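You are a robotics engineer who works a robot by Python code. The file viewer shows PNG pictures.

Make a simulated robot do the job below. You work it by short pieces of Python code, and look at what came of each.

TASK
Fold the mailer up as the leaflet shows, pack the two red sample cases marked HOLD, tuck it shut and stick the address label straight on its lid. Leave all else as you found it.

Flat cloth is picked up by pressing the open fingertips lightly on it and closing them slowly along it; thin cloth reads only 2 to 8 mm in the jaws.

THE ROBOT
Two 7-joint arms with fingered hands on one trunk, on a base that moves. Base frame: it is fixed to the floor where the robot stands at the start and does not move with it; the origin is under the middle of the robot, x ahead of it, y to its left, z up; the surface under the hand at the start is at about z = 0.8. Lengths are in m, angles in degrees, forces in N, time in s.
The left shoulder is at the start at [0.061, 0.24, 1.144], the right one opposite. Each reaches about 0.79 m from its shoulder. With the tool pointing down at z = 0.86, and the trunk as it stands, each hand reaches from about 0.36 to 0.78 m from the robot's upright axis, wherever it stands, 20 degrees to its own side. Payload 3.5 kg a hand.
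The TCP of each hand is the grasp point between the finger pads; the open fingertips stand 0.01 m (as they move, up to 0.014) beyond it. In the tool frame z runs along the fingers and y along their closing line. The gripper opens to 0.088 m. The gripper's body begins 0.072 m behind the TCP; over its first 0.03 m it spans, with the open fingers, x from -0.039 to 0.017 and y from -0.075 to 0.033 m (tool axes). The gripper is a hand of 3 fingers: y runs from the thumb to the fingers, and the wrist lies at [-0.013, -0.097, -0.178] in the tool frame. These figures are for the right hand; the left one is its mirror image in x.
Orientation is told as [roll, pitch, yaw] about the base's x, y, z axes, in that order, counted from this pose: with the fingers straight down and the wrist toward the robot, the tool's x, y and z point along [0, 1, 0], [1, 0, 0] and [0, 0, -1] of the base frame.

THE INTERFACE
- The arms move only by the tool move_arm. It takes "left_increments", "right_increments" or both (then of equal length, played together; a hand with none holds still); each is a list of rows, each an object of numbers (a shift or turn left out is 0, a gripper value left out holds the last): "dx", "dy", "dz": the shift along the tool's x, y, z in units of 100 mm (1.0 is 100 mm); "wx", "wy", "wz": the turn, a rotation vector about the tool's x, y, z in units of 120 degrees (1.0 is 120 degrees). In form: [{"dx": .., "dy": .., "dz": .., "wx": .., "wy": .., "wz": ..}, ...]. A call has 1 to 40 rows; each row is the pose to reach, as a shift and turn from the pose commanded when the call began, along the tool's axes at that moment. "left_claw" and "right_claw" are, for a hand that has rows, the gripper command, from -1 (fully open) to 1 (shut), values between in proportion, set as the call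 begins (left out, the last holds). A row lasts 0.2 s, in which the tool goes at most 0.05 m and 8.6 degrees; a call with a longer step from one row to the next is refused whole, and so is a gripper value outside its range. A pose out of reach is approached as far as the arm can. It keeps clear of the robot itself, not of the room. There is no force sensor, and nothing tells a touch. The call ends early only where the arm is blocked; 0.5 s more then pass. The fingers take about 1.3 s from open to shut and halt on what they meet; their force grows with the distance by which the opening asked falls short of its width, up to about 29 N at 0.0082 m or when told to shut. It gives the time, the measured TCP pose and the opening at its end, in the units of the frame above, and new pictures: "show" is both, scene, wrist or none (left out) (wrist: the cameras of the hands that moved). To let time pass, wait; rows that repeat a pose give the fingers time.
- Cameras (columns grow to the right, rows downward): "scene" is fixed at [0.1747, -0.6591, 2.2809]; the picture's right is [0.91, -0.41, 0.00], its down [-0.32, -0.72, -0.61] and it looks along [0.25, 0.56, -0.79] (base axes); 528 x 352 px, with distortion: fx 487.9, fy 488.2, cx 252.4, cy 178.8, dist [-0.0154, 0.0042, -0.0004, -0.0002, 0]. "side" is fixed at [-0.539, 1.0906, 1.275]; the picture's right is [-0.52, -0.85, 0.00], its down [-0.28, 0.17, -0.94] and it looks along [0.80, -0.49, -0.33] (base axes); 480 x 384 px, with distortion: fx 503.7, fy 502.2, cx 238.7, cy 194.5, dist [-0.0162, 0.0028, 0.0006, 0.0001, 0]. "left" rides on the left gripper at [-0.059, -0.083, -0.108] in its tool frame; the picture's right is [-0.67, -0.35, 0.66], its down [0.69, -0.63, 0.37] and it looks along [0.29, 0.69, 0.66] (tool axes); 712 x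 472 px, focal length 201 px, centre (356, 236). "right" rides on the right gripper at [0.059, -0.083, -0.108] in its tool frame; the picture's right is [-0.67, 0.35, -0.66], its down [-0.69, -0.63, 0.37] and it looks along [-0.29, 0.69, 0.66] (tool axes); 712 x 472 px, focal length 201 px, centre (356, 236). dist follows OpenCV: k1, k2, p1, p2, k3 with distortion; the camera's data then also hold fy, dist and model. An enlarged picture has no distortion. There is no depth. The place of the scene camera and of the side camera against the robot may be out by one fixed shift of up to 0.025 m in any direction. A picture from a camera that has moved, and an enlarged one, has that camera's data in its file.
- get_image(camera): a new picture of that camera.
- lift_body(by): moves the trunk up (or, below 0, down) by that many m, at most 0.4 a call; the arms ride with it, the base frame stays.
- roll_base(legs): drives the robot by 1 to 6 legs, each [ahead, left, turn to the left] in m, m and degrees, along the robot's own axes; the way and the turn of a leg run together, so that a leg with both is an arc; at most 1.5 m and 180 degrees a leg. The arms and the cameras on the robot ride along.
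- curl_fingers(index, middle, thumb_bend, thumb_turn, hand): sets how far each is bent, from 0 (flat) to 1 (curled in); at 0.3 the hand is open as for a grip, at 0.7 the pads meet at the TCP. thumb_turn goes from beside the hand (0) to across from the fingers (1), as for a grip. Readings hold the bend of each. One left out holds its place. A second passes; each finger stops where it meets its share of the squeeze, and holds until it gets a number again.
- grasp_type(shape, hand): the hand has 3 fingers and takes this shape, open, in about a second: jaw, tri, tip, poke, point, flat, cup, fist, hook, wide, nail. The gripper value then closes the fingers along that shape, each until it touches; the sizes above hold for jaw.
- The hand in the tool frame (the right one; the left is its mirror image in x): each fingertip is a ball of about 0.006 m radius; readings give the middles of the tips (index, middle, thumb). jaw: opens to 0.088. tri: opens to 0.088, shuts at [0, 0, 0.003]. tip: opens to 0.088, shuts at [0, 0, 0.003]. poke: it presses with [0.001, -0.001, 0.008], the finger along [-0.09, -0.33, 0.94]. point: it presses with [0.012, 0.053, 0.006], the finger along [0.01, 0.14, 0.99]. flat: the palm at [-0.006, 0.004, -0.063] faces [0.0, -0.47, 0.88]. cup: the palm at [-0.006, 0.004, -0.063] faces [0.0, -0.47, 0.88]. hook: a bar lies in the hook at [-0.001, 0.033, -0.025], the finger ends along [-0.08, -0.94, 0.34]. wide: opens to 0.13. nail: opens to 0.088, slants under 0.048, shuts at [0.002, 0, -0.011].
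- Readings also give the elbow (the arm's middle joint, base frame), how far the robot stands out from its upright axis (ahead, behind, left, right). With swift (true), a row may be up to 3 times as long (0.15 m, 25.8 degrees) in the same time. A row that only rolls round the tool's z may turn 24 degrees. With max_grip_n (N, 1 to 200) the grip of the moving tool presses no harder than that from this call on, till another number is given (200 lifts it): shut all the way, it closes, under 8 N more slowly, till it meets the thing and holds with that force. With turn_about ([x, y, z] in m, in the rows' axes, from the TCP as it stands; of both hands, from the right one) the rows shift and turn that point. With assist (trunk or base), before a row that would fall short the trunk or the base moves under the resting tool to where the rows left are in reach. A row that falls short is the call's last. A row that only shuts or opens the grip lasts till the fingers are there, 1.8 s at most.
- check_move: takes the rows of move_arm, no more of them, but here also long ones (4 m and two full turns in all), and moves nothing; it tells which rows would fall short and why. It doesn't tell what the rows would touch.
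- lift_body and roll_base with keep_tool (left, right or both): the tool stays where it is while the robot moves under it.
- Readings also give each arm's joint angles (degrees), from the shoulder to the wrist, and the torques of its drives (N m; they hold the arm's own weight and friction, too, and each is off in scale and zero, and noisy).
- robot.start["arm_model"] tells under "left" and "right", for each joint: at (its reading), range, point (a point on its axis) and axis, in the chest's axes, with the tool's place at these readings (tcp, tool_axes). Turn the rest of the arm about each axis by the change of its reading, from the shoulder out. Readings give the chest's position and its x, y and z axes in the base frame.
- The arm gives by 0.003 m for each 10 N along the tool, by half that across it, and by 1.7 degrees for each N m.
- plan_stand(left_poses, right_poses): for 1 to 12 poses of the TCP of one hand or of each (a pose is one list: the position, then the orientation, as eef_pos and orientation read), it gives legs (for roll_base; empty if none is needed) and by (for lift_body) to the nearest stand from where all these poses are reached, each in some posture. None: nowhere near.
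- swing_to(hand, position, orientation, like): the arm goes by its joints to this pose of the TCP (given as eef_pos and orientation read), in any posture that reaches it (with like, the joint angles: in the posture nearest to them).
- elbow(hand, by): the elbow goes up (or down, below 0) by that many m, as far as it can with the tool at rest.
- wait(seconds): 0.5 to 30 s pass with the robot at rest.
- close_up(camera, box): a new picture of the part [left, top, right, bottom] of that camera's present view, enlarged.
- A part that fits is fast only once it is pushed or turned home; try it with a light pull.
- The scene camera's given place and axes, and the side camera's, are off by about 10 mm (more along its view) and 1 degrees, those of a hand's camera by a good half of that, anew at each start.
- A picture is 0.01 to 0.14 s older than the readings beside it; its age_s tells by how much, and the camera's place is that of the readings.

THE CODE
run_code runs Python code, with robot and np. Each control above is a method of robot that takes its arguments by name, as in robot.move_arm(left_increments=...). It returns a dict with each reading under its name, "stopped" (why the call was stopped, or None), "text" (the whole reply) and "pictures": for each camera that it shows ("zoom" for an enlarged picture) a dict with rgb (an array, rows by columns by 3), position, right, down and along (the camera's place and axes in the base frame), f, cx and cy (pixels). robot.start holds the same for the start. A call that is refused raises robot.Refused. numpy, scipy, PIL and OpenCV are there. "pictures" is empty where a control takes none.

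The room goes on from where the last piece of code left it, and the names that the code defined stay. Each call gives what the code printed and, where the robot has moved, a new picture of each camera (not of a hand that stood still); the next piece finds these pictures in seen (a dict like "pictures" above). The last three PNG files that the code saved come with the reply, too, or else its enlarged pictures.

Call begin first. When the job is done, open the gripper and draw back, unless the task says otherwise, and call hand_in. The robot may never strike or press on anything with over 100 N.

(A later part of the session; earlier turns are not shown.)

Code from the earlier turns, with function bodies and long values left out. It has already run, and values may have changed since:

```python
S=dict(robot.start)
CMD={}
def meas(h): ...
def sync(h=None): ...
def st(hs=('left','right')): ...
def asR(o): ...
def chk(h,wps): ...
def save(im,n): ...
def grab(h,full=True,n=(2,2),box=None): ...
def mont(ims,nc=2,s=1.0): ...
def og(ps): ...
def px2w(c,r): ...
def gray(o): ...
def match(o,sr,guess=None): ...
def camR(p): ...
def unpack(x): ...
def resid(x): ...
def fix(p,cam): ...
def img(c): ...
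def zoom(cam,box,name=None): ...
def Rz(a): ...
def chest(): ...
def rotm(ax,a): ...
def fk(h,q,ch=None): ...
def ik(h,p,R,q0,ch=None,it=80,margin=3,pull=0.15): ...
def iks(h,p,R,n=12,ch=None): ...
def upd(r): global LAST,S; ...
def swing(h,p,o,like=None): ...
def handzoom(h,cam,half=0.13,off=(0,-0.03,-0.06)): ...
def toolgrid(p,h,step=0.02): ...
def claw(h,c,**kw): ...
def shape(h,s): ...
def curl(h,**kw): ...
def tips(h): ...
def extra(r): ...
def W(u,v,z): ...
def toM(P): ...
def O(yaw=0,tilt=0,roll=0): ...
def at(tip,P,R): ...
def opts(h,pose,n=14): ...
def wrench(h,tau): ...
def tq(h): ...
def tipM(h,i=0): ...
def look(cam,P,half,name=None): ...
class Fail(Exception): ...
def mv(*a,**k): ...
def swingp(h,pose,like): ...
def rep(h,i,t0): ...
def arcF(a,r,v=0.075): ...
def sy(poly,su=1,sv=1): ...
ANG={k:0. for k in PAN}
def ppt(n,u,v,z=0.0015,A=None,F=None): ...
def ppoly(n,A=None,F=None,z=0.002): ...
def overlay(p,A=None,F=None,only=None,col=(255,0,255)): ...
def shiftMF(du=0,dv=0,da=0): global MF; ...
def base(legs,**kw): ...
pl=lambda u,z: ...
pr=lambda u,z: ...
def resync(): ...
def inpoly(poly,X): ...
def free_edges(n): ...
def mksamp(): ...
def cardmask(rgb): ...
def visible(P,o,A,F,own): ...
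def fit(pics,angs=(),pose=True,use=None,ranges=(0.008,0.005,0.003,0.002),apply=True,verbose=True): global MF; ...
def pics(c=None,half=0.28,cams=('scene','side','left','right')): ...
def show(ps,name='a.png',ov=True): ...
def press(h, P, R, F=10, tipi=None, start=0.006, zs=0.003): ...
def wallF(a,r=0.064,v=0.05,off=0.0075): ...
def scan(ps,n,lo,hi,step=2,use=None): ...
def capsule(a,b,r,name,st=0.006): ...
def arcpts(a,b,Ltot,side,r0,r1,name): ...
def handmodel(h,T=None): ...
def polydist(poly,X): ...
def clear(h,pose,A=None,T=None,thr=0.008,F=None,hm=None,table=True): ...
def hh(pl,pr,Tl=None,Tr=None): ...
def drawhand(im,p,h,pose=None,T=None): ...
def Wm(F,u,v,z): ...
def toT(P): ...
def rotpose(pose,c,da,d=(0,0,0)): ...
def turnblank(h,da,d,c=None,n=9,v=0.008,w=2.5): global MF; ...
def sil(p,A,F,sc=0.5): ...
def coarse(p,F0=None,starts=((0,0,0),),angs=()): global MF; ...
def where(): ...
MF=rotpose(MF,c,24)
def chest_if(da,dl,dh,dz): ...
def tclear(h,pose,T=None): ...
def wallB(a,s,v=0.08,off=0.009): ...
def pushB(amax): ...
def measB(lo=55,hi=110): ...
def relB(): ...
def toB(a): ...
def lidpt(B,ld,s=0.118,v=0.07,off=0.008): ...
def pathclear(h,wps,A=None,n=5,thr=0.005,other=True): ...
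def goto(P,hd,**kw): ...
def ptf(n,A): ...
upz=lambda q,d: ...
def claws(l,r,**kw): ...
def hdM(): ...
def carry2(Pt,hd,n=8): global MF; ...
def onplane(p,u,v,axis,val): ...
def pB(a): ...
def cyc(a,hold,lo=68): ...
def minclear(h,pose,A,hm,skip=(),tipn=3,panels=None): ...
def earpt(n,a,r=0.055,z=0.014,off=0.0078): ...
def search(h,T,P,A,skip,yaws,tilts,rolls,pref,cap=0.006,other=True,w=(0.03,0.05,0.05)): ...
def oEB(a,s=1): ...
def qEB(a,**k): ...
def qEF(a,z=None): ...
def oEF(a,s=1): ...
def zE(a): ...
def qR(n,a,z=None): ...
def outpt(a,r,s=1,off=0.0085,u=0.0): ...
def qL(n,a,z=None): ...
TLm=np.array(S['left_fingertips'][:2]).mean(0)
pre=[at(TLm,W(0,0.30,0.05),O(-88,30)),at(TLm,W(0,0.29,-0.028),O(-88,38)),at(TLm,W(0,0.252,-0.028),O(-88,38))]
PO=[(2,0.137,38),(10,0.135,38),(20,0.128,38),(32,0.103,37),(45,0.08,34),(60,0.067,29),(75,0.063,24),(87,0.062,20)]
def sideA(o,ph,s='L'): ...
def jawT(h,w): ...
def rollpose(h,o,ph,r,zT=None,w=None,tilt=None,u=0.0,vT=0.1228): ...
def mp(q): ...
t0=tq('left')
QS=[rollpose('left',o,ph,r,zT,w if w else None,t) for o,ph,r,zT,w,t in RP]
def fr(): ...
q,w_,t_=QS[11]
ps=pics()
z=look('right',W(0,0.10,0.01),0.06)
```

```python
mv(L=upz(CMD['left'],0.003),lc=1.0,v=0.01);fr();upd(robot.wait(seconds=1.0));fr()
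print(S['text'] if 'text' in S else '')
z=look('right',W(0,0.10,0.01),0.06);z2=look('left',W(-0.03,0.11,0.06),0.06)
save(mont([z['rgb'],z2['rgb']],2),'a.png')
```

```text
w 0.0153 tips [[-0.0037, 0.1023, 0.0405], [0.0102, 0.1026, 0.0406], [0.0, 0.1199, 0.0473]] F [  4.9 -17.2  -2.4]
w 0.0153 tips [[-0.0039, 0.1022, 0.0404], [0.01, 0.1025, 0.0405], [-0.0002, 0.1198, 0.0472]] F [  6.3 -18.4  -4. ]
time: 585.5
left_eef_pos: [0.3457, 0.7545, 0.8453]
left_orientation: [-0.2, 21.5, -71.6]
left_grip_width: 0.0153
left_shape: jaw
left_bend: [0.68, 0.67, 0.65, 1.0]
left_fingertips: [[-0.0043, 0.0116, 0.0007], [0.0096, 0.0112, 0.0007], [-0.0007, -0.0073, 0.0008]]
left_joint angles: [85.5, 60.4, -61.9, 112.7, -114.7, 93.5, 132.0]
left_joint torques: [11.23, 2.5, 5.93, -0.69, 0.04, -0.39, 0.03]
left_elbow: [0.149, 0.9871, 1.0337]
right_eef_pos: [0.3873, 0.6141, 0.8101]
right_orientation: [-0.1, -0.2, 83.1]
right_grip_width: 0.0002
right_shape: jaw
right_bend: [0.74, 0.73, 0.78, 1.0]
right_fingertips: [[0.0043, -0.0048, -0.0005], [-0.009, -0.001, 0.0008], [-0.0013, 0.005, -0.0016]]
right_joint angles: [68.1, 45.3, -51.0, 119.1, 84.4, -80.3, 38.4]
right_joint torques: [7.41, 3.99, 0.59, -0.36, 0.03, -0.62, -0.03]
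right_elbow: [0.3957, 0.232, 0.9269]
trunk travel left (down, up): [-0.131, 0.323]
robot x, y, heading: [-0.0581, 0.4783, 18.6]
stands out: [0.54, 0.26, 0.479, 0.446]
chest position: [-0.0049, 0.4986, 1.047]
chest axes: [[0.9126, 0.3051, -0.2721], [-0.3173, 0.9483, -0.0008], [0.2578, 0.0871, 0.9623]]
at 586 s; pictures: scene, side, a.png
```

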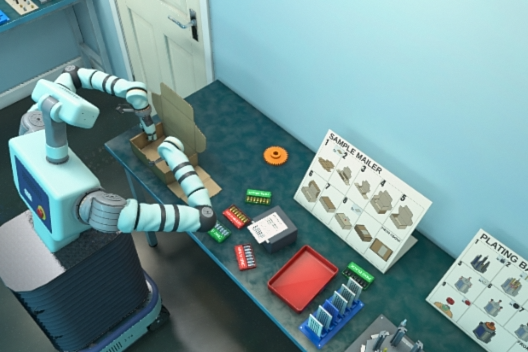

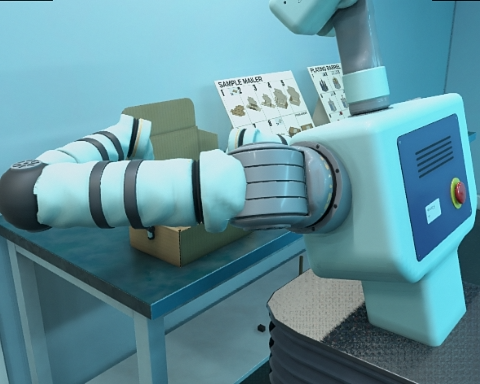

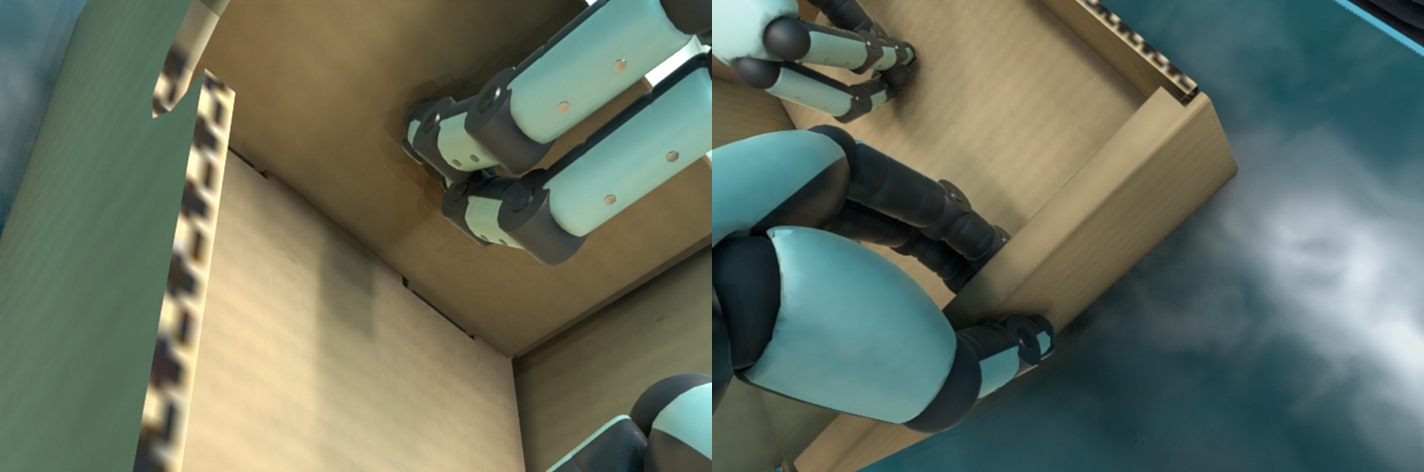

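```python
claw('left',1-0.045/0.044);upd(robot.wait(seconds=0.8));fr()
z=look('right',W(0,0.10,0.01),0.06);z2=look('left',W(-0.03,0.11,0.06),0.06)
save(mont([z['rgb'],z2['rgb']],2),'a.png')
```

```text
w 0.0454 tips [[-0.0045, 0.0866, 0.0309], [0.0091, 0.0872, 0.0321], [0.0011, 0.1421, 0.0542]] F [  6.  -15.   -1.6]
at 588 s; pictures: scene, left, side, a.png
```

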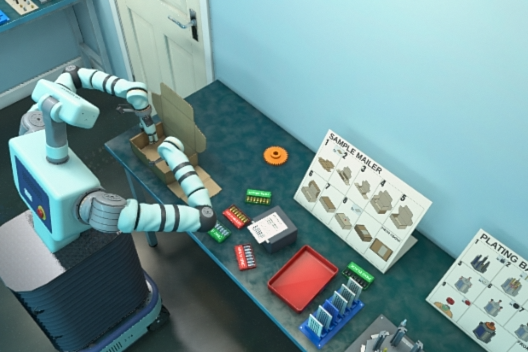

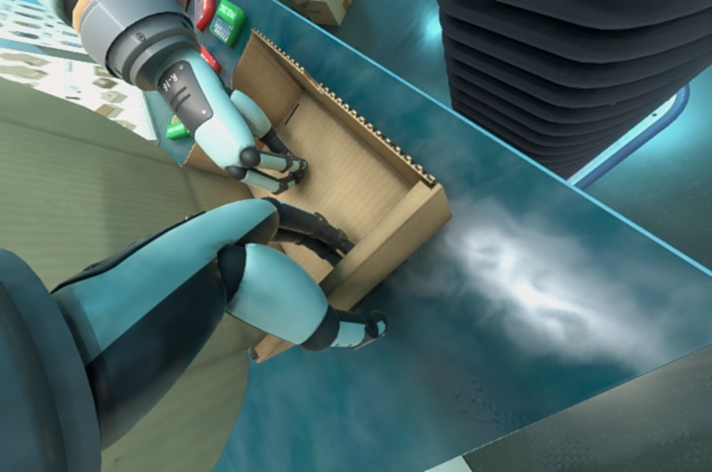

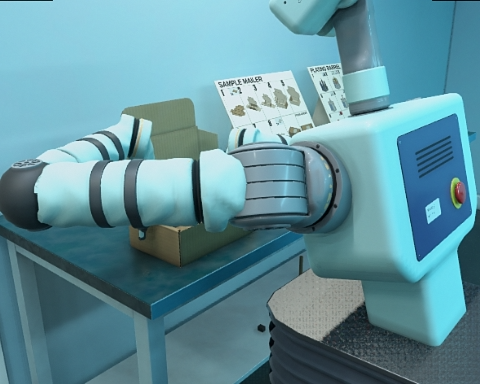

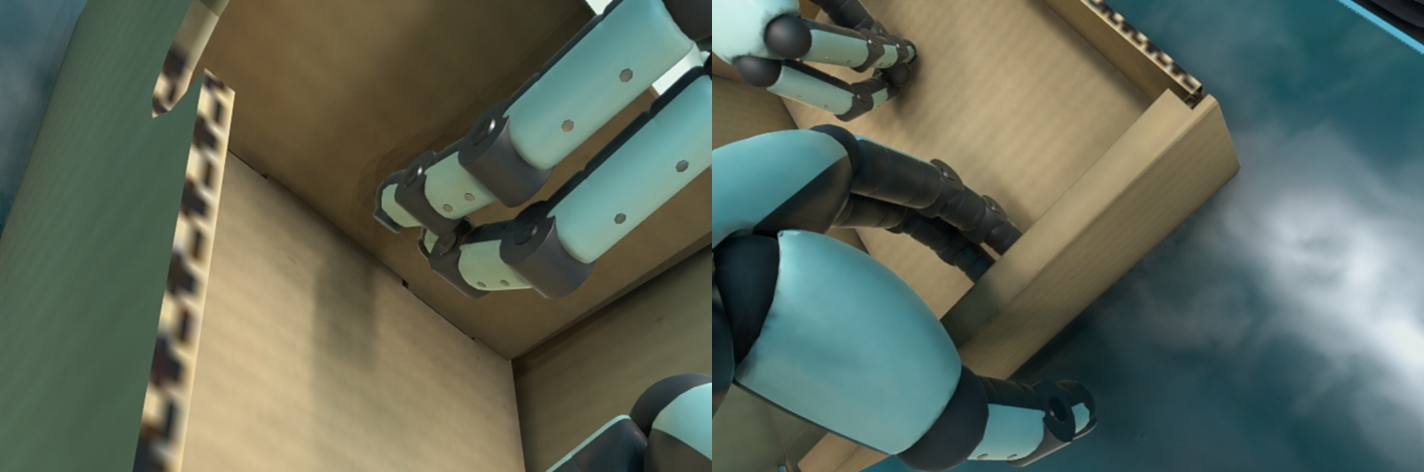

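```python
ANG.update(oL=90,sL=90,iL=90)
claw('left',1.0);upd(robot.wait(seconds=0.8));fr()
mv(R=upz(CMD['right'],0.016),v=0.03);print(toM(tips('right')))
ps=pics();fit(ps,['B','lid'],use=['F','lid','tuck','dL','dR','oR','iR','oL']);where()
```

```text
w 0.0087 tips [[-0.0051, 0.1038, 0.0359], [0.0082, 0.1023, 0.0356], [-0.0, 0.1195, 0.0433]] F [  3.8 -14.7   0.5]
[[-0.0106 -0.0378  0.0213]
 [ 0.0028 -0.0392  0.0191]
 [-0.0015 -0.0311  0.0227]]
fit d(mm,deg) [-0.3 -1.2 -0. ] {'B': 85.4, 'lid': 0.7} n 241 med 0.69
MF [0.3818 0.6465] heading 18.8 in table frame [ 0.1334 -0.2394]
at 592 s; pictures: scene, right, left, side, 1003_zoom.png, 1005_zoom.png
```

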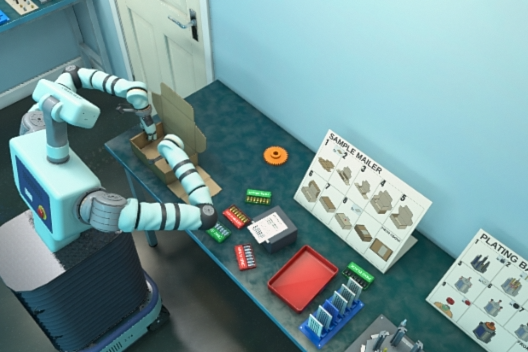

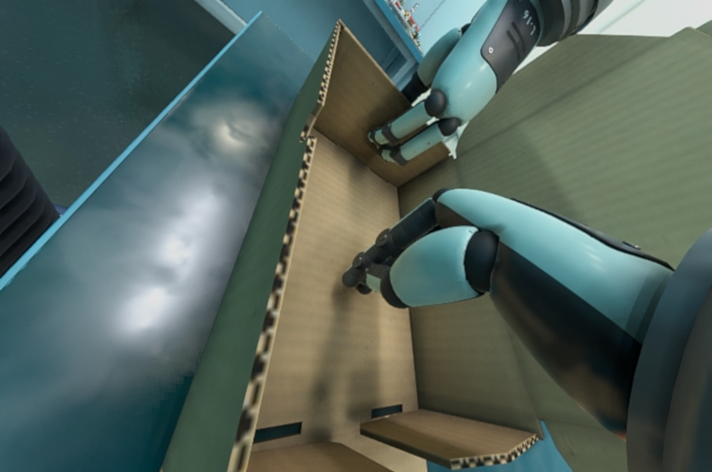

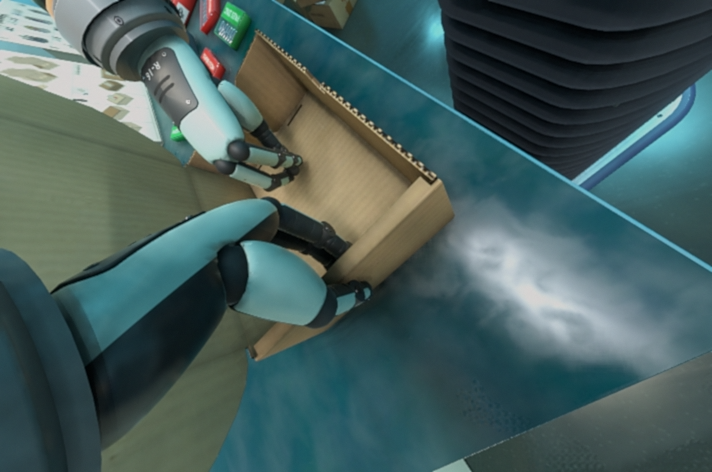

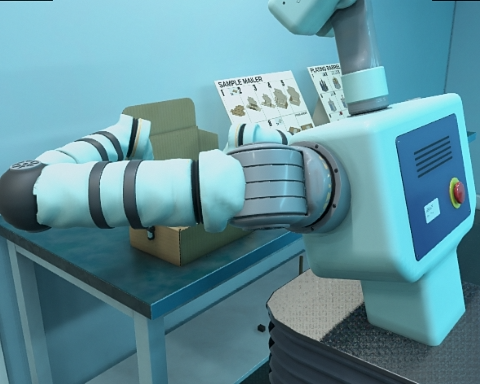

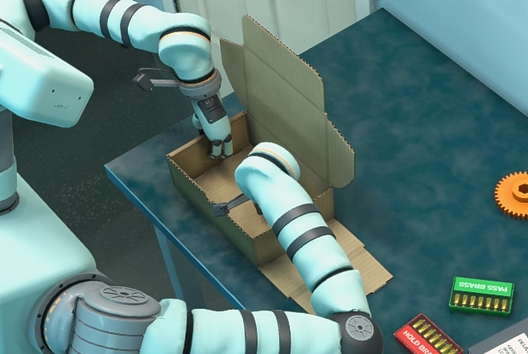

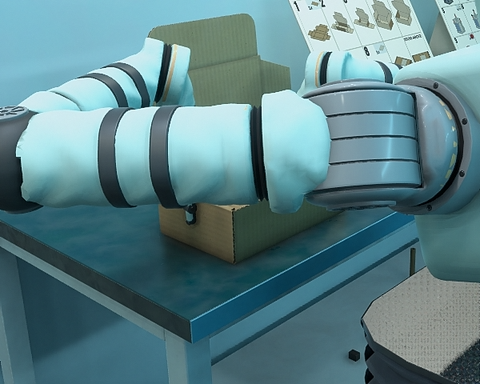

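```python
def rob():
    b=S['robot x, y, heading'];return (np.array([b[0],b[1],0.8]),Rz(b[2]))
def ride(legs):
    global MF
    a=rob();base(legs);b=rob()
    Rr=b[1]@a[1].T;MF=(b[0]+Rr@(MF[0]-a[0]),Rr@MF[1]);where()
    print('robot moved',np.round((b[0]-a[0])@a[1],4),'T',toT(b[0]))
ride([[-0.033,0.079,-10]])
ps=pics();fit(ps,[],use=['F','lid','tuck','dL','dR','oR','iR','oL']);where();show(ps)
```

```text
robot [-0.1042, 0.5476, 8.6] in M [-0.4919  0.0633  0.    ]
MF [0.3582 0.6368] heading 8.8 in table frame [ 0.108  -0.2411]
robot moved [-0.0216  0.0804  0.    ] T [-0.3589 -0.1798  0.    ]
fit d(mm,deg) [ 0.6 -2.  -0.5] {} n 76 med 0.99
MF [0.3591 0.635 ] heading 8.3 in table frame [ 0.1083 -0.2431]
at 593 s; pictures: scene, right, left, side, a.png
```

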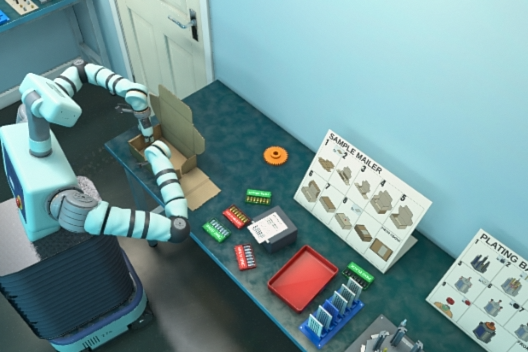

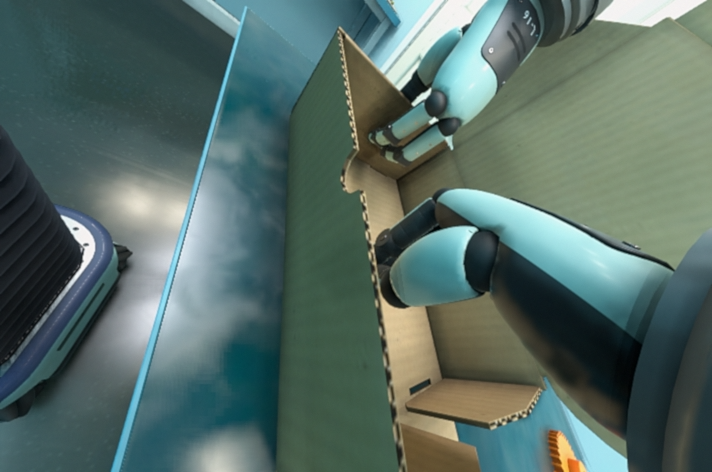

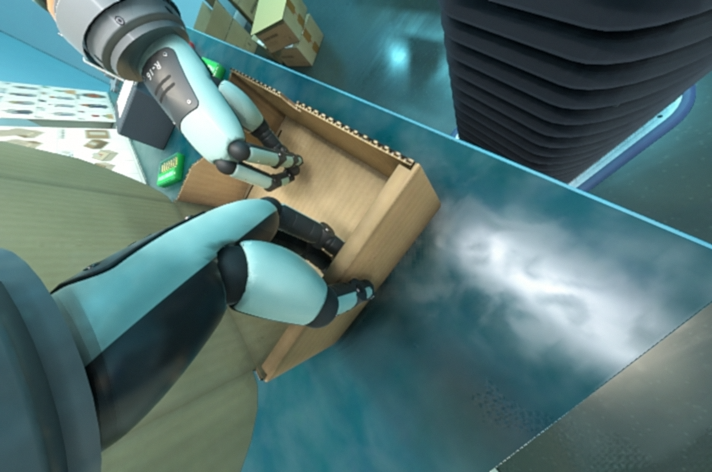

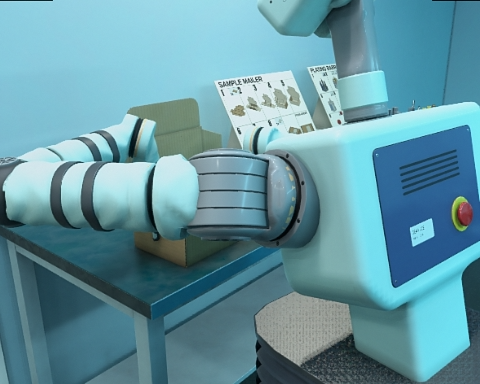

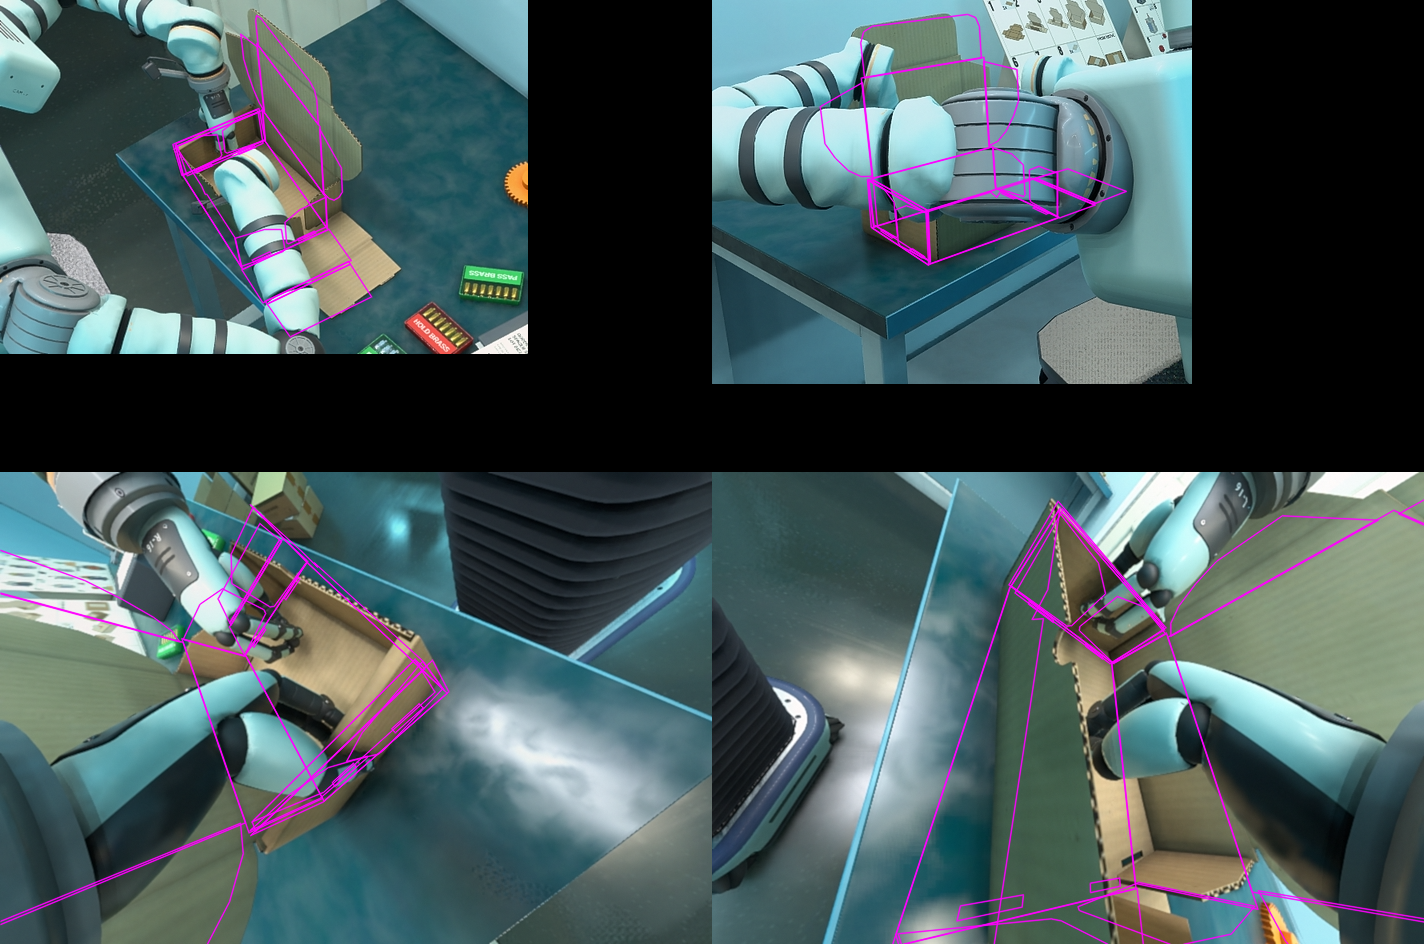

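```python
def setMF(P,hd):
    global MF
    MF=(np.array([P[0],P[1],0.8]),Rz(hd))
pL=meas('left')[0];hd=21
setMF(pL[:2]-(Rz(hd)@[0,0.111,0])[:2],hd)
fit(ps,[],use=['F','lid','tuck','dL','dR','oR','iR','oL'],ranges=(0.015,0.01,0.006,0.004,0.002));where();show(ps)
print(toM(tips('right')),clear('right',meas('right'),thr=0.01))
```

```text
fit d(mm,deg) [-5.7 -0.7 -1.6] {} n 207 med 0.8
MF [0.374  0.6398] heading 19.4 in table frame [ 0.124  -0.2433]
[[-0.0365 -0.0328  0.0199]
 [-0.0236 -0.0367  0.0177]
 [-0.0263 -0.0279  0.0213]] ['middletip-base 9']
at 593 s; pictures: a.png
```

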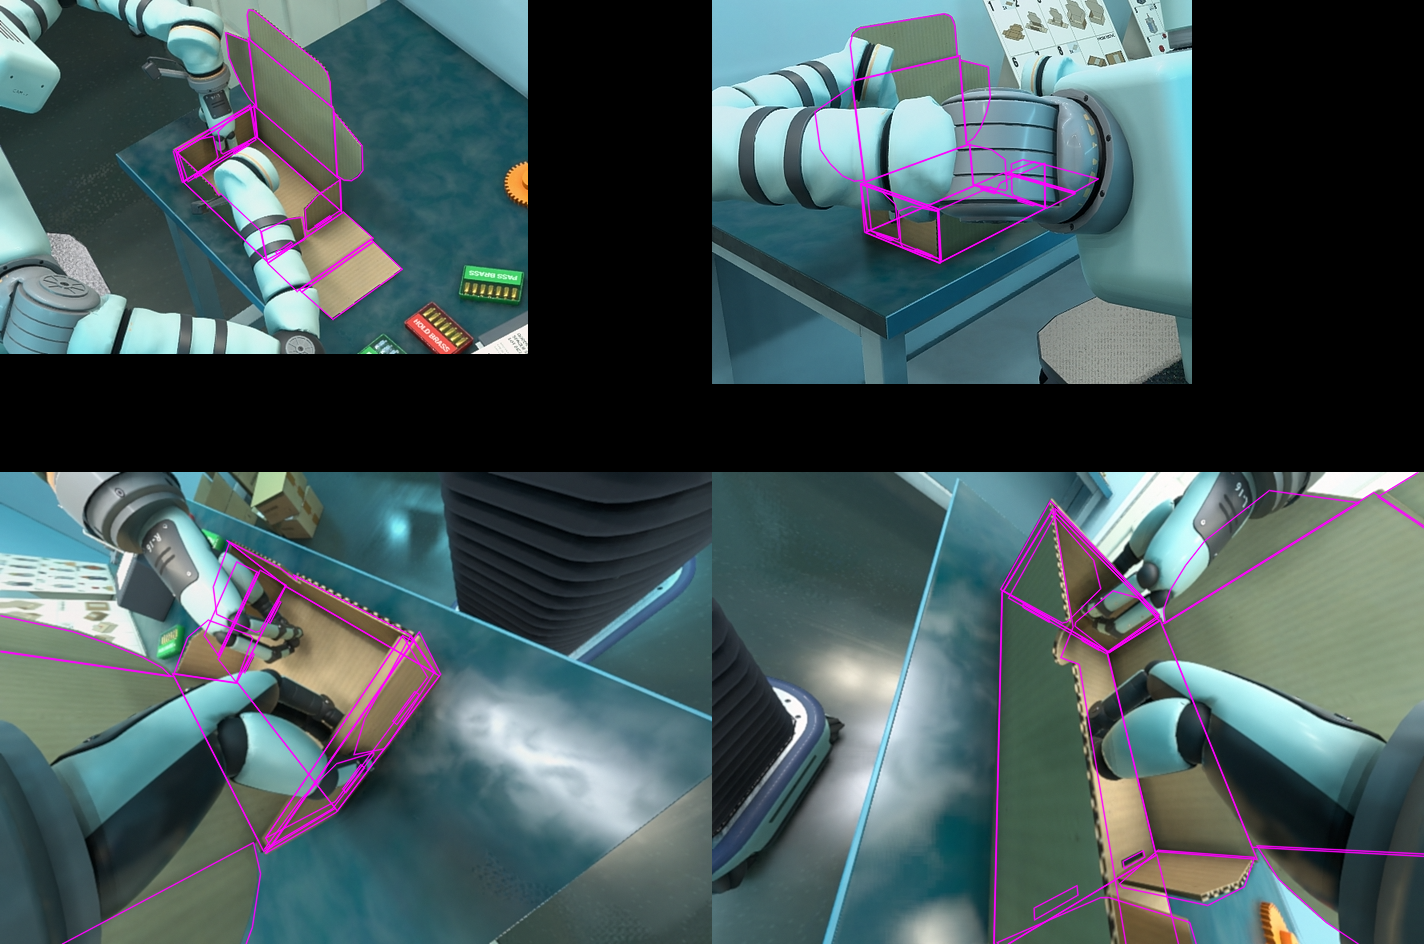

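```python
sync();T_=np.array(S['right_fingertips']);print(T_)
for yaw,roll in [(70,0),(80,0),(80,10),(80,-10),(70,10),(70,-10),(70,15),(70,-15)]:
    q=(W(-0.058,-0.055,0.02),O(yaw,0,roll));print(yaw,roll,clear('right',q,thr=0.012))
print(toM(tips('left')))
```

```text
[[ 0.004  -0.005  -0.0002]
 [-0.0087 -0.0005  0.002 ]
 [-0.0013  0.005  -0.0016]]
70 0 ['indextip-base 11', 'middle-base 11', 'middletip-base 9', 'palm-F 3', 'index-F 4', 'indextip-F 3', 'thumb-F -7', 'thumbtip-F 12']
80 0 ['indextip-base 11', 'middle-base 11', 'middletip-base 9', 'palm-F 0', 'index-F 2', 'indextip-F 4', 'thumb-F -4', 'thumbtip-F 11']
80 10 ['indextip-base 12', 'middle-base 10', 'middletip-base 8', 'palm-F 10', 'index-F 4', 'indextip-F 4', 'thumb-F 6', 'thumbtip-F 11', 'middletip-table 11']
80 -10 ['index-base 12', 'indextip-base 11', 'middletip-base 11', 'palm-F -7', 'index-F -7', 'indextip-F 4', 'middle-F 11', 'thumb-F -10', 'thumbtip-F 11']
70 10 ['indextip-base 12', 'middle-base 10', 'middletip-base 8', 'index-F 4', 'indextip-F 3', 'thumb-F 2', 'thumbtip-F 12', 'middletip-table 11']
70 -10 ['index-base 12', 'indextip-base 11', 'middletip-base 11', 'palm-F -6', 'index-F -3', 'indextip-F 3', 'thumb-F -9', 'thumbtip-F 11']
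70 15 ['middle-base 9', 'middletip-base 7', 'index-F 5', 'indextip-F 3', 'thumb-F 7', 'thumbtip-F 12', 'middletip-table 10']
70 -15 ['index-base 12', 'indextip-base 10', 'middletip-base 11', 'palm-F -8', 'index-F -8', 'indextip-F 3', 'middle-F 11', 'thumb-F -9', 'thumbtip-F 11']
[[-0.0034  0.1041  0.0376]
 [ 0.0115  0.1022  0.0387]
 [ 0.0019  0.1197  0.0444]]
at 593 s; pictures: none, as the robot has not moved
```

```python
q0=(W(-0.045,-0.05,0.023),O(72,0,15));q1=(W(-0.061,-0.055,0.023),O(72,0,15))
Pv=W(0.004,0.111,0)
def rotz_about(q,P,a): R=Rz(a);return (P+R@(q[0]-P),R@q[1])
wp=[q0,q1]+[rotz_about(q1,Pv,-a) for a in (7,14,21)]
r=chk('right',wp)
if 'every row is in reach' in r['text']:
    mv(R=wp[:1],v=0.05);mv(R=wp[1:],v=0.025)
    MF=rotz_about(MF,Pv,-21)
    ps=pics();fit(ps,[],use=['F','lid','tuck','dL','dR','oR','iR','oL'],ranges=(0.015,0.01,0.006,0.004,0.002));where();show(ps)
```

```text
every row is in reach
right fingertips at the last pose, as now bent (base frame): [[0.265, 0.579, 0.825], [0.277, 0.579, 0.819], [0.273, 0.587, 0.825]]
fit d(mm,deg) [-0.  -0.  -0.4] {} n 244 med 0.86
MF [0.3338 0.6349] heading -1.9 in table frame [ 0.0842 -0.2352]
at 596 s; pictures: scene, right, side, a.png
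```

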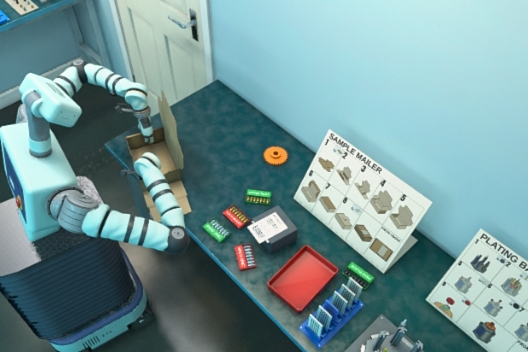

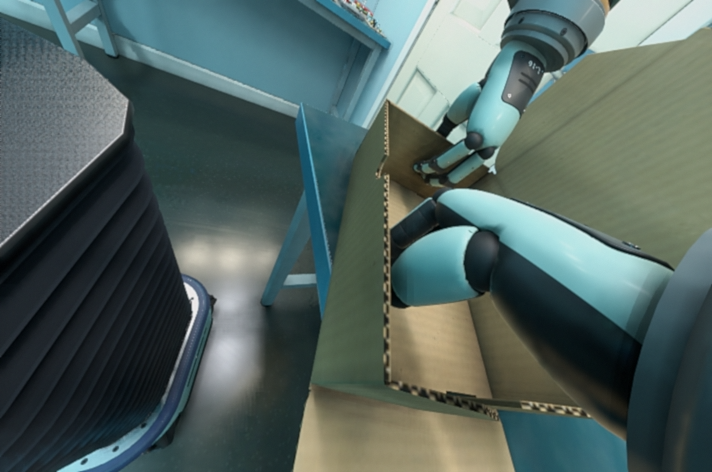

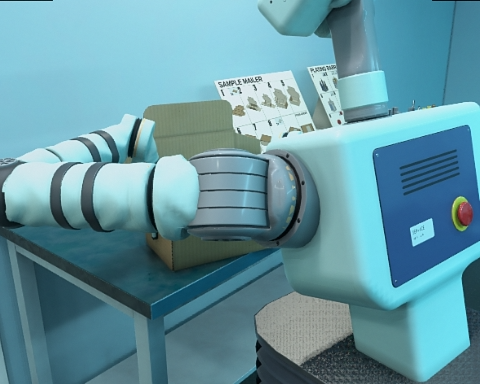

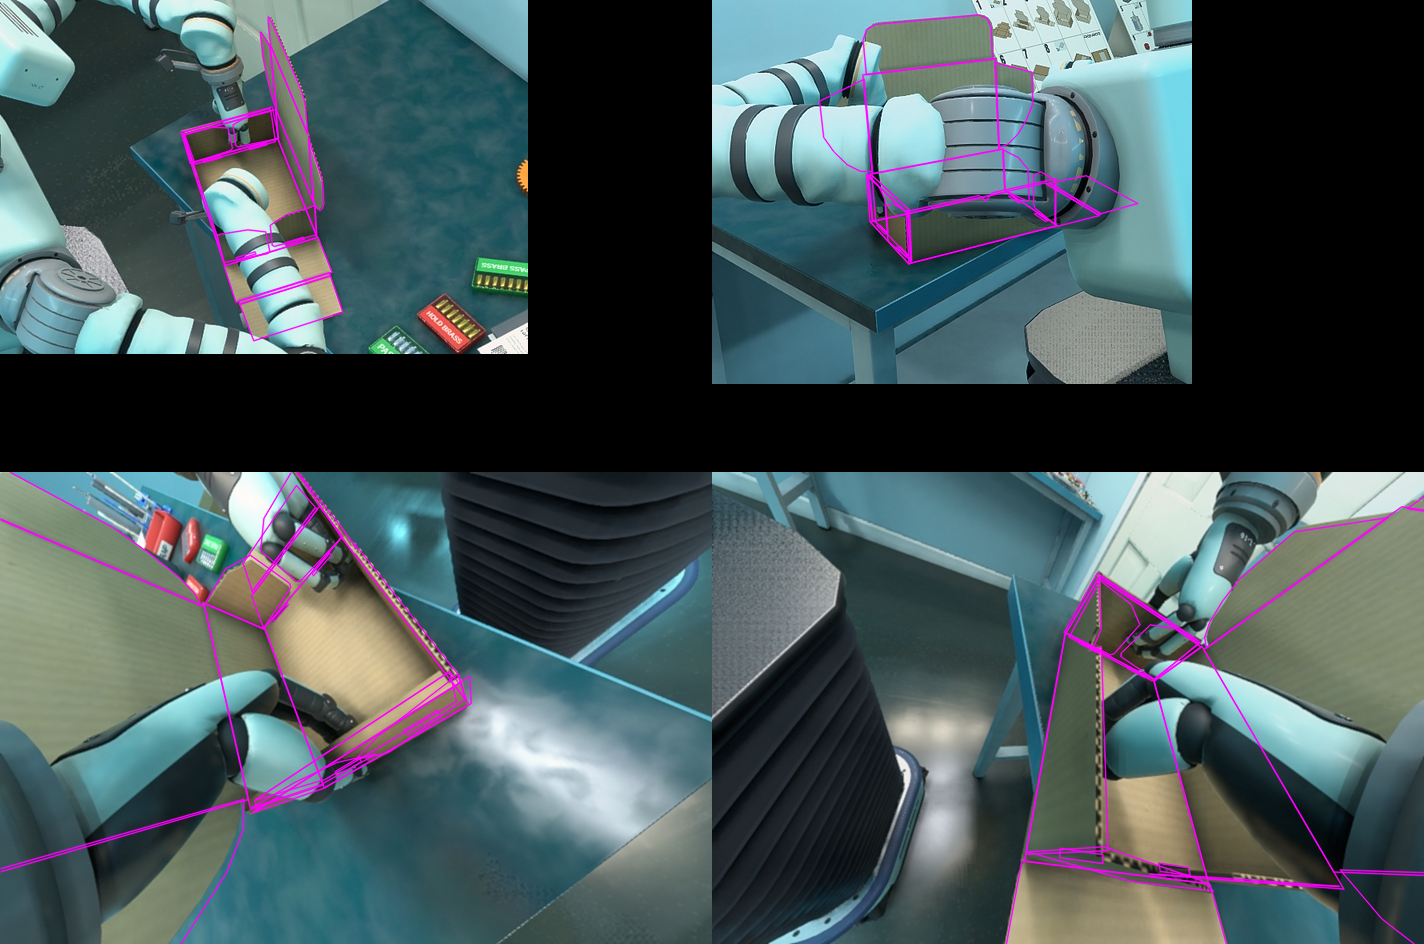

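```python
claw('left',1-0.04/0.044);sync()
qR1=(W(-0.03,-0.05,0.04),O(72,0,8));qR2=(W(-0.035,-0.07,0.125),O(72,0,0))
pl=toM(CMD['left'][0]);qL1=(W(pl[0],pl[1]+0.003,0.075),O(-85,-10));qL2=(W(-0.02,0.11,0.125),O(-75,0))
pathclear('left',[qL1,qL2]);pathclear('right',[qR1,qR2]);chk('left',[qL1,qL2]);chk('right',[qR1,qR2])
print(toM(rob()[0]))
```

```text
seg 0 [] (86, 'index', 'middle')
 seg 1 [] (96, 'index', 'middle')
 seg 0 [] (72, 'index', 'middle')
 seg 1 [] (78, 'index', 'middle')
every row is in reach
left fingertips at the last pose, as now bent (base frame): [[0.319, 0.72, 0.921], [0.333, 0.723, 0.921], [0.312, 0.772, 0.921]]
every row is in reach
right fingertips at the last pose, as now bent (base frame): [[0.291, 0.564, 0.926], [0.305, 0.563, 0.924], [0.299, 0.572, 0.928]]
[-0.4348 -0.1022  0.    ]
at 598 s; pictures: scene, left, side
```

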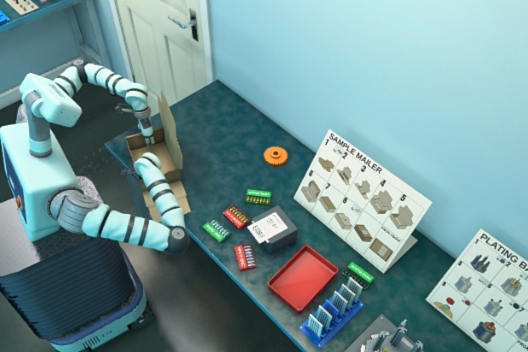

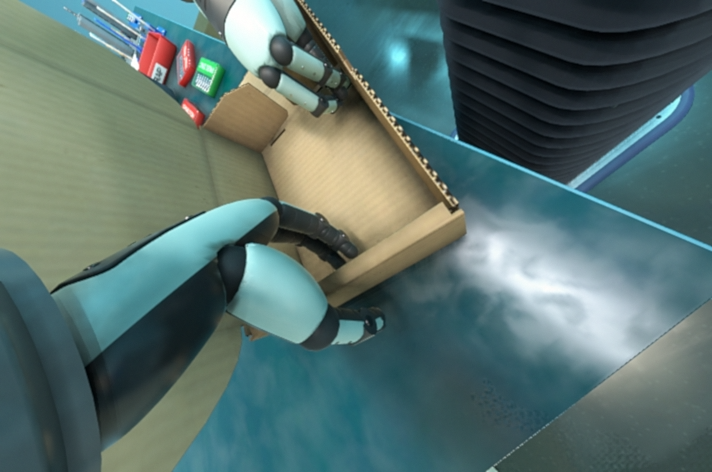

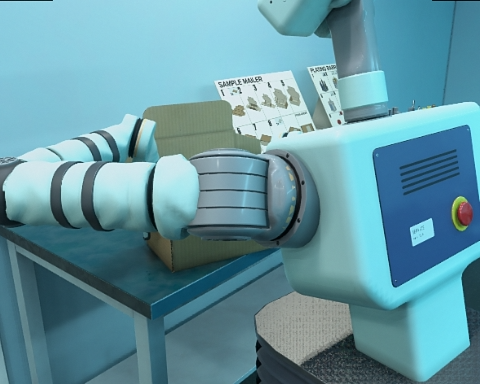

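```python
def arcto(P,hd,**kw):
    b=S['robot x, y, heading'];d=Rz(-b[2])@(np.r_[P[:2],0]-[b[0],b[1],0]);th=(hd-b[2]+180)%360-180
    k=1 if abs(th)<0.1 else np.radians(th/2)/np.sin(np.radians(th/2))
    d=Rz(-th/2)@d*k;legs=[[float(d[0]),float(d[1]),float(th)]];print(np.round(legs,3));base(legs,**kw);print('T',np.round(toT(rob()[0]),3))
def hdM(): return float(np.degrees(np.arctan2(MF[1][1,0],MF[1][0,0])))
mv(L=[qL1,qL2],R=[qR1,qR2],v=0.08)
arcto(W(-0.48,0.02,0),hdM())
st();print(toM(meas('left')[0]),toM(meas('right')[0]))
ps=pics();fit(ps,['F','B','lid','eFR','eBR'],ranges=(0.01,0.006,0.004,0.002));where();show(ps)
```

```text
[[ -0.034   0.126 -10.539]]
robot [-0.1451, 0.6741, -2.3] in M [-0.4799  0.023   0.    ]
T [-0.358 -0.047  0.   ]
left p [0.3069 0.7866 0.9233] o [-0.1, 0.3, -87.9] w 0.0387 err(mm) [0. 0. 0.] rot [0. 0. 0.] q [74.8, 71.8, -41.1, 120.4, -96.3, 81.7, 134.9]
right p [0.2527 0.6145 0.9248] o [0.4, 0.0, 59.2] w 0.0002 err(mm) [0. 0. 0.] rot [0. 0. 0.] q [84.9, 58.6, -48.1, 136.0, 102.7, -86.7, 60.1]
[-0.032   0.1507  0.1233] [-0.0803 -0.0231  0.1248]
fit d(mm,deg) [-0.4 -0.4 -0.7] {'F': 89.7, 'B': 86.0, 'lid': -0.5, 'eFR': 83.9, 'eBR': 86.9} n 546 med 0.87
MF [0.3334 0.6345] heading -2.6 in table frame [ 0.0838 -0.2355]
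at 601 s; pictures: scene, right, left, side, a.png
```

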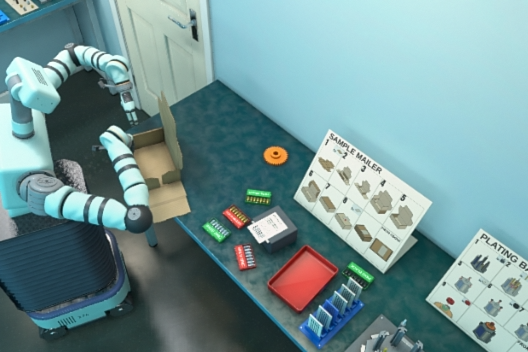

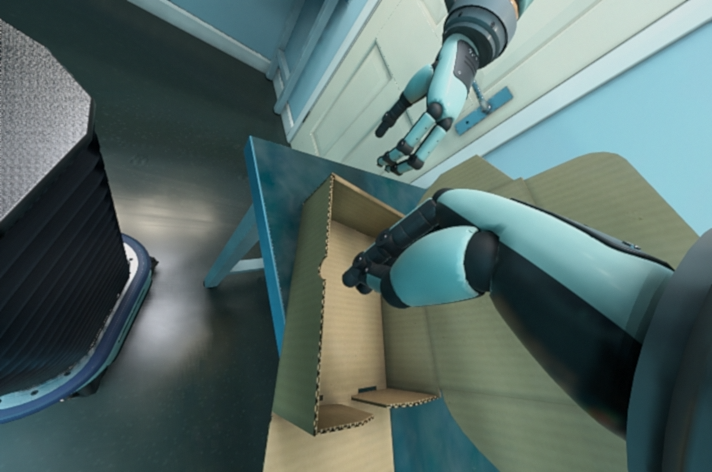

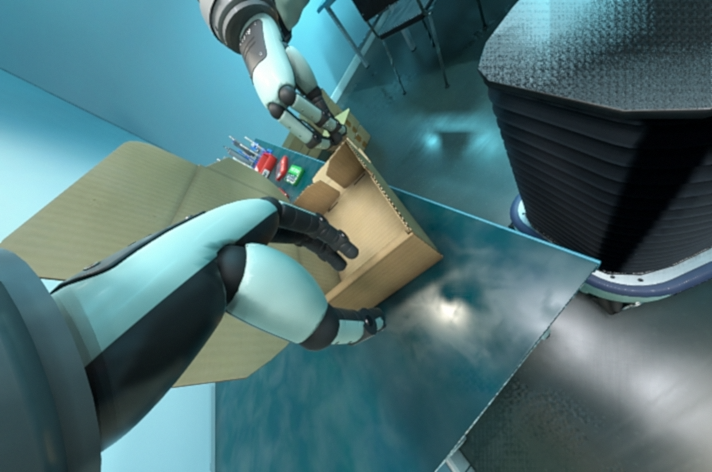

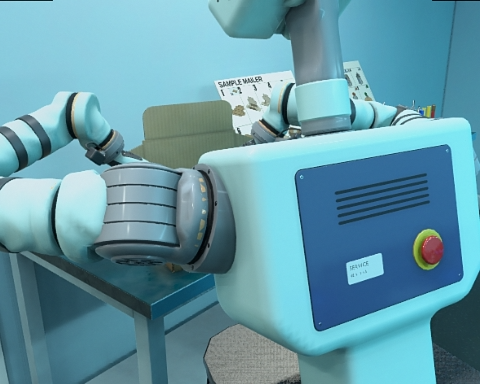

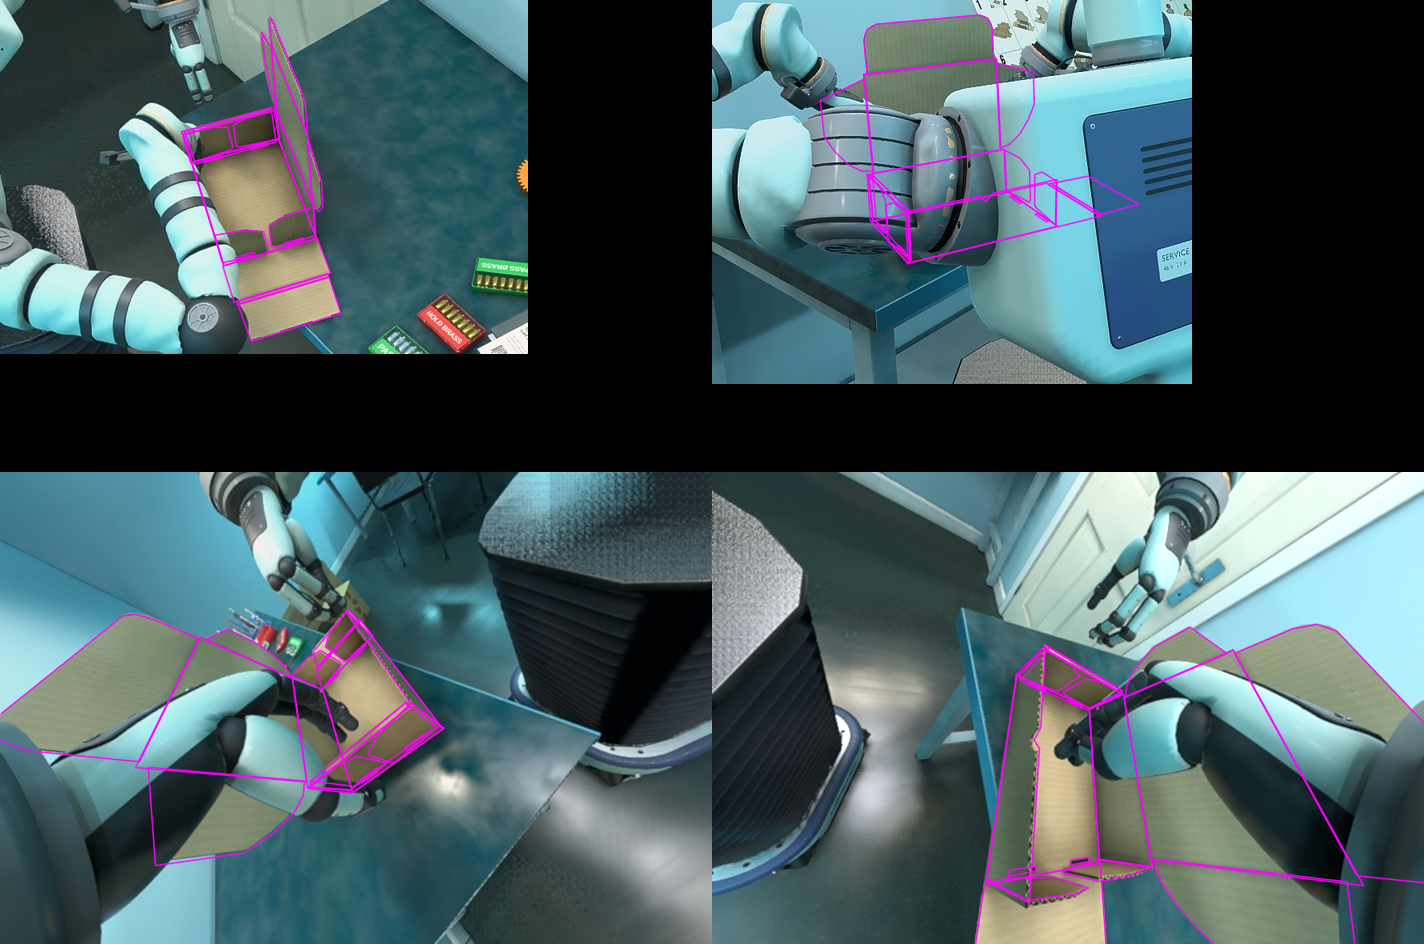

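```python
qa=(W(-0.05,-0.20,0.13),O(80,5));qb=(W(-0.03,-0.33,0.08),O(88,30))
chk('right',[qa,qb]);pathclear('right',[qa,qb])
mv(R=[qa,qb],v=0.12)
shape('right','wide');claw('left',1.0)
TRm=np.array(S['right_fingertips'])[:2].mean(0);print(TRm,S['right_fingertips'])
UU=-0.02
pre=[at(TRm,W(UU,-v,z),O(88,38)) for v,z in [(.30,.05),(.29,-.028),(.252,-.028)]]
PW=[at(TRm,outpt(a,r,-1,u=UU),O(88,t)) for a,r,t in PO]
chk('right',pre+PW)
for q,a in zip(pre+PW,[0,0,0]+[p[0] for p in PO]): print(mp(q),tclear('right',q),clear('right',q,sideA(a,0,'R'),thr=0.004,table=False))
qp=(W(0.0,0.035,0.11),O(-65));chk('left',[qp,(W(0.0,0.035,0.005),O(-65))]);pathclear('left',[qp,(W(0.0,0.035,0.02),O(-65))])
```

```text
right hand would fall short: row 2 (row 2: joint 5 at its end (1 is at the shoulder); short by 0.004 m and 1.0 degrees; another posture of the arm reaches the last pose; with assist the robot looks for a place from which the rows are in reach)
right fingertips at the last pose, as now bent (base frame): [[0.283, 0.305, 0.879], [0.296, 0.309, 0.88], [0.289, 0.312, 0.886]]
 seg 0 [] (132, 'index', 'index')
 seg 1 [] (298, 'middle', 'middle')
Traceback (most recent call last):
  File "code112", line 3, in <module>
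    mv(R=[qa,qb],v=0.12)
    ~~^^^^^^^^^^^^^^^^^^
  File "code21", line 5, in mv
    if not _mv(*a,**k): raise Fail('move failed')
           ~~~^^^^^^^^
  File "code16", line 18, in mv
    r=upd(robot.move_arm(**a))
          ~~~~~~~~~~~~~~^^^^^
Refused: row 1 steps farther than a row can; nothing moved
at 601 s; pictures: scene, side
```

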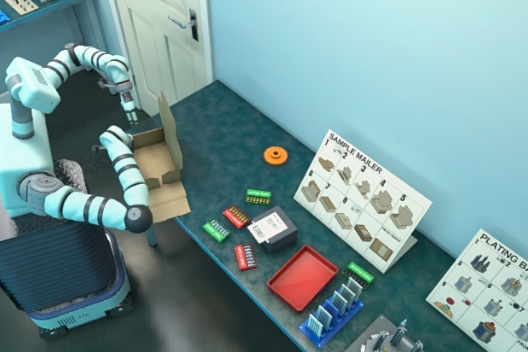

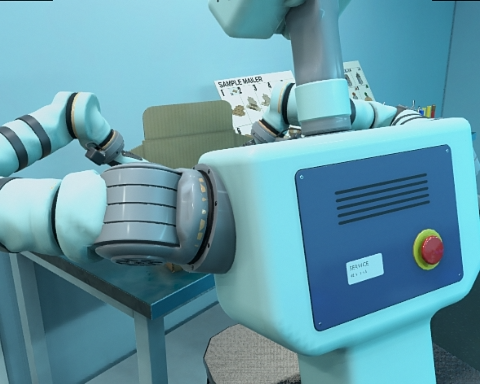

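```python
print([ (j['range']) for j in robot.start['arm_model']['right']['joints']] if 'joints' in robot.start['arm_model']['right'] else robot.start['arm_model']['right'])
TRm=TLm*[-1,1,1];UU=-0.02
pre=[at(TRm,W(UU,-v,z),O(88,38)) for v,z in [(.30,.05),(.29,-.028),(.252,-.028)]]
PW=[at(TRm,outpt(a,r,-1,u=UU),O(88,t)) for a,r,t in PO]
for q in (qb,pre[1],PW[3],PW[-1]): opts('right',q)
```

```text
{'at': [111.98, 47.08, -86.98, 117.4, -140.92, 95.03, -109.65], 'range': [[-66.0, 170.0], [-23.0, 147.0], [-147.0, 147.0], [2.0, 144.0], [-164.0, 164.0], [-164.0, 164.0], [-172.0, 172.0]], 'point': [[0.0369, -0.1742, 0.0007], [0.0553, -0.2335, 0.0268], [0.1278, -0.2679, 0.0683], [0.3098, -0.3223, 0.1642], [0.3383, -0.2313, 0.1539], [0.3427, -0.0425, 0.1078], [0.3818, -0.0424, 0.069]], 'axis': [[-0.0006, -0.9556, 0.2945], [0.3766, -0.2731, -0.8852], [0.8028, -0.3806, 0.459], [-0.4004, 0.2262, 0.888], [0.0227, 0.9712, -0.2371], [-0.2196, 0.2929, -0.9306], [0.7097, 0.0012, -0.7045]], 'slides': [False, False, False, False, False, False, False], 'tcp': [0.464, -0.0295, -0.0544], 'tool_axes': [[0.0001, 1.0, 0.0018], [0.9898, -0.0003, 0.1428], [0.1428, 0.0018, -0.9898]]}
   [ 22.  80.  -3.  90. -65.  98.  66.] margin 54 elbow [-0.31 -0.51  0.18] wrist [-0.02 -0.5   0.19]
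   [ 54.  78. -78.  67. -29.  96.  21.] margin 65 elbow [-0.24 -0.49  0.18] wrist [-0.02 -0.52 -0.  ]
   [ 35.  72. -42.  66. -52. 100.  33.] margin 64 elbow [-0.27 -0.49  0.13] wrist [-0.02 -0.52 -0.  ]
   [  69.   78. -103.   67. -138.  -97. -109.] margin 26 elbow [-0.21 -0.48  0.21] wrist [-0.02 -0.52 -0.  ]
   [  26.   45.   11.   66.  161. -130.  -49.] margin 3 elbow [-0.29 -0.43  0.03] wrist [-0.02 -0.52 -0.  ]
   [ 24.  64. -10.  92. -69.  89.  67.] margin 52 elbow [-0.3  -0.48  0.1 ] wrist [-0.02 -0.44  0.08]
   [ 59.  88. -72.  94. -22.  73.  41.] margin 50 elbow [-0.25 -0.5   0.23] wrist [-0.02 -0.44  0.08]
   [  24.   45.   10.   92.  153. -110.  -39.] margin 11 elbow [-0.3  -0.43  0.03] wrist [-0.02 -0.44  0.08]
   [ 38.  73. -24. 110. -76.  70.  97.] margin 34 elbow [-0.26 -0.49  0.16] wrist [-0.02 -0.34  0.16]
   [ 81.  90. -83. 112. -37.  49.  77.] margin 32 elbow [-0.23 -0.49  0.28] wrist [-0.02 -0.34  0.16]
   [ 32.  57.  -6. 110. 135. -90. -28.] margin 29 elbow [-0.27 -0.46  0.08] wrist [-0.02 -0.34  0.16]
   [-51. 140.  35. 103.   6.  52.  42.] margin 7 elbow [-0.21 -0.43  0.36] wrist [-0.02 -0.34  0.16]
   [127.   4. 144. 110.  40. 143. -46.] margin 3 elbow [-0.09 -0.12  0.33] wrist [-0.02 -0.34  0.16]
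   [ 127.    4.  144.  110.  -27. -143. -113.] margin 3 elbow [-0.09 -0.12  0.33] wrist [-0.02 -0.34  0.16]
   [ -46.  144.   28.  103. -138.  -54. -116.] margin 3 elbow [-0.2  -0.41  0.37] wrist [-0.02 -0.34  0.16]
at 601 s; pictures: none, as the robot has not moved
```

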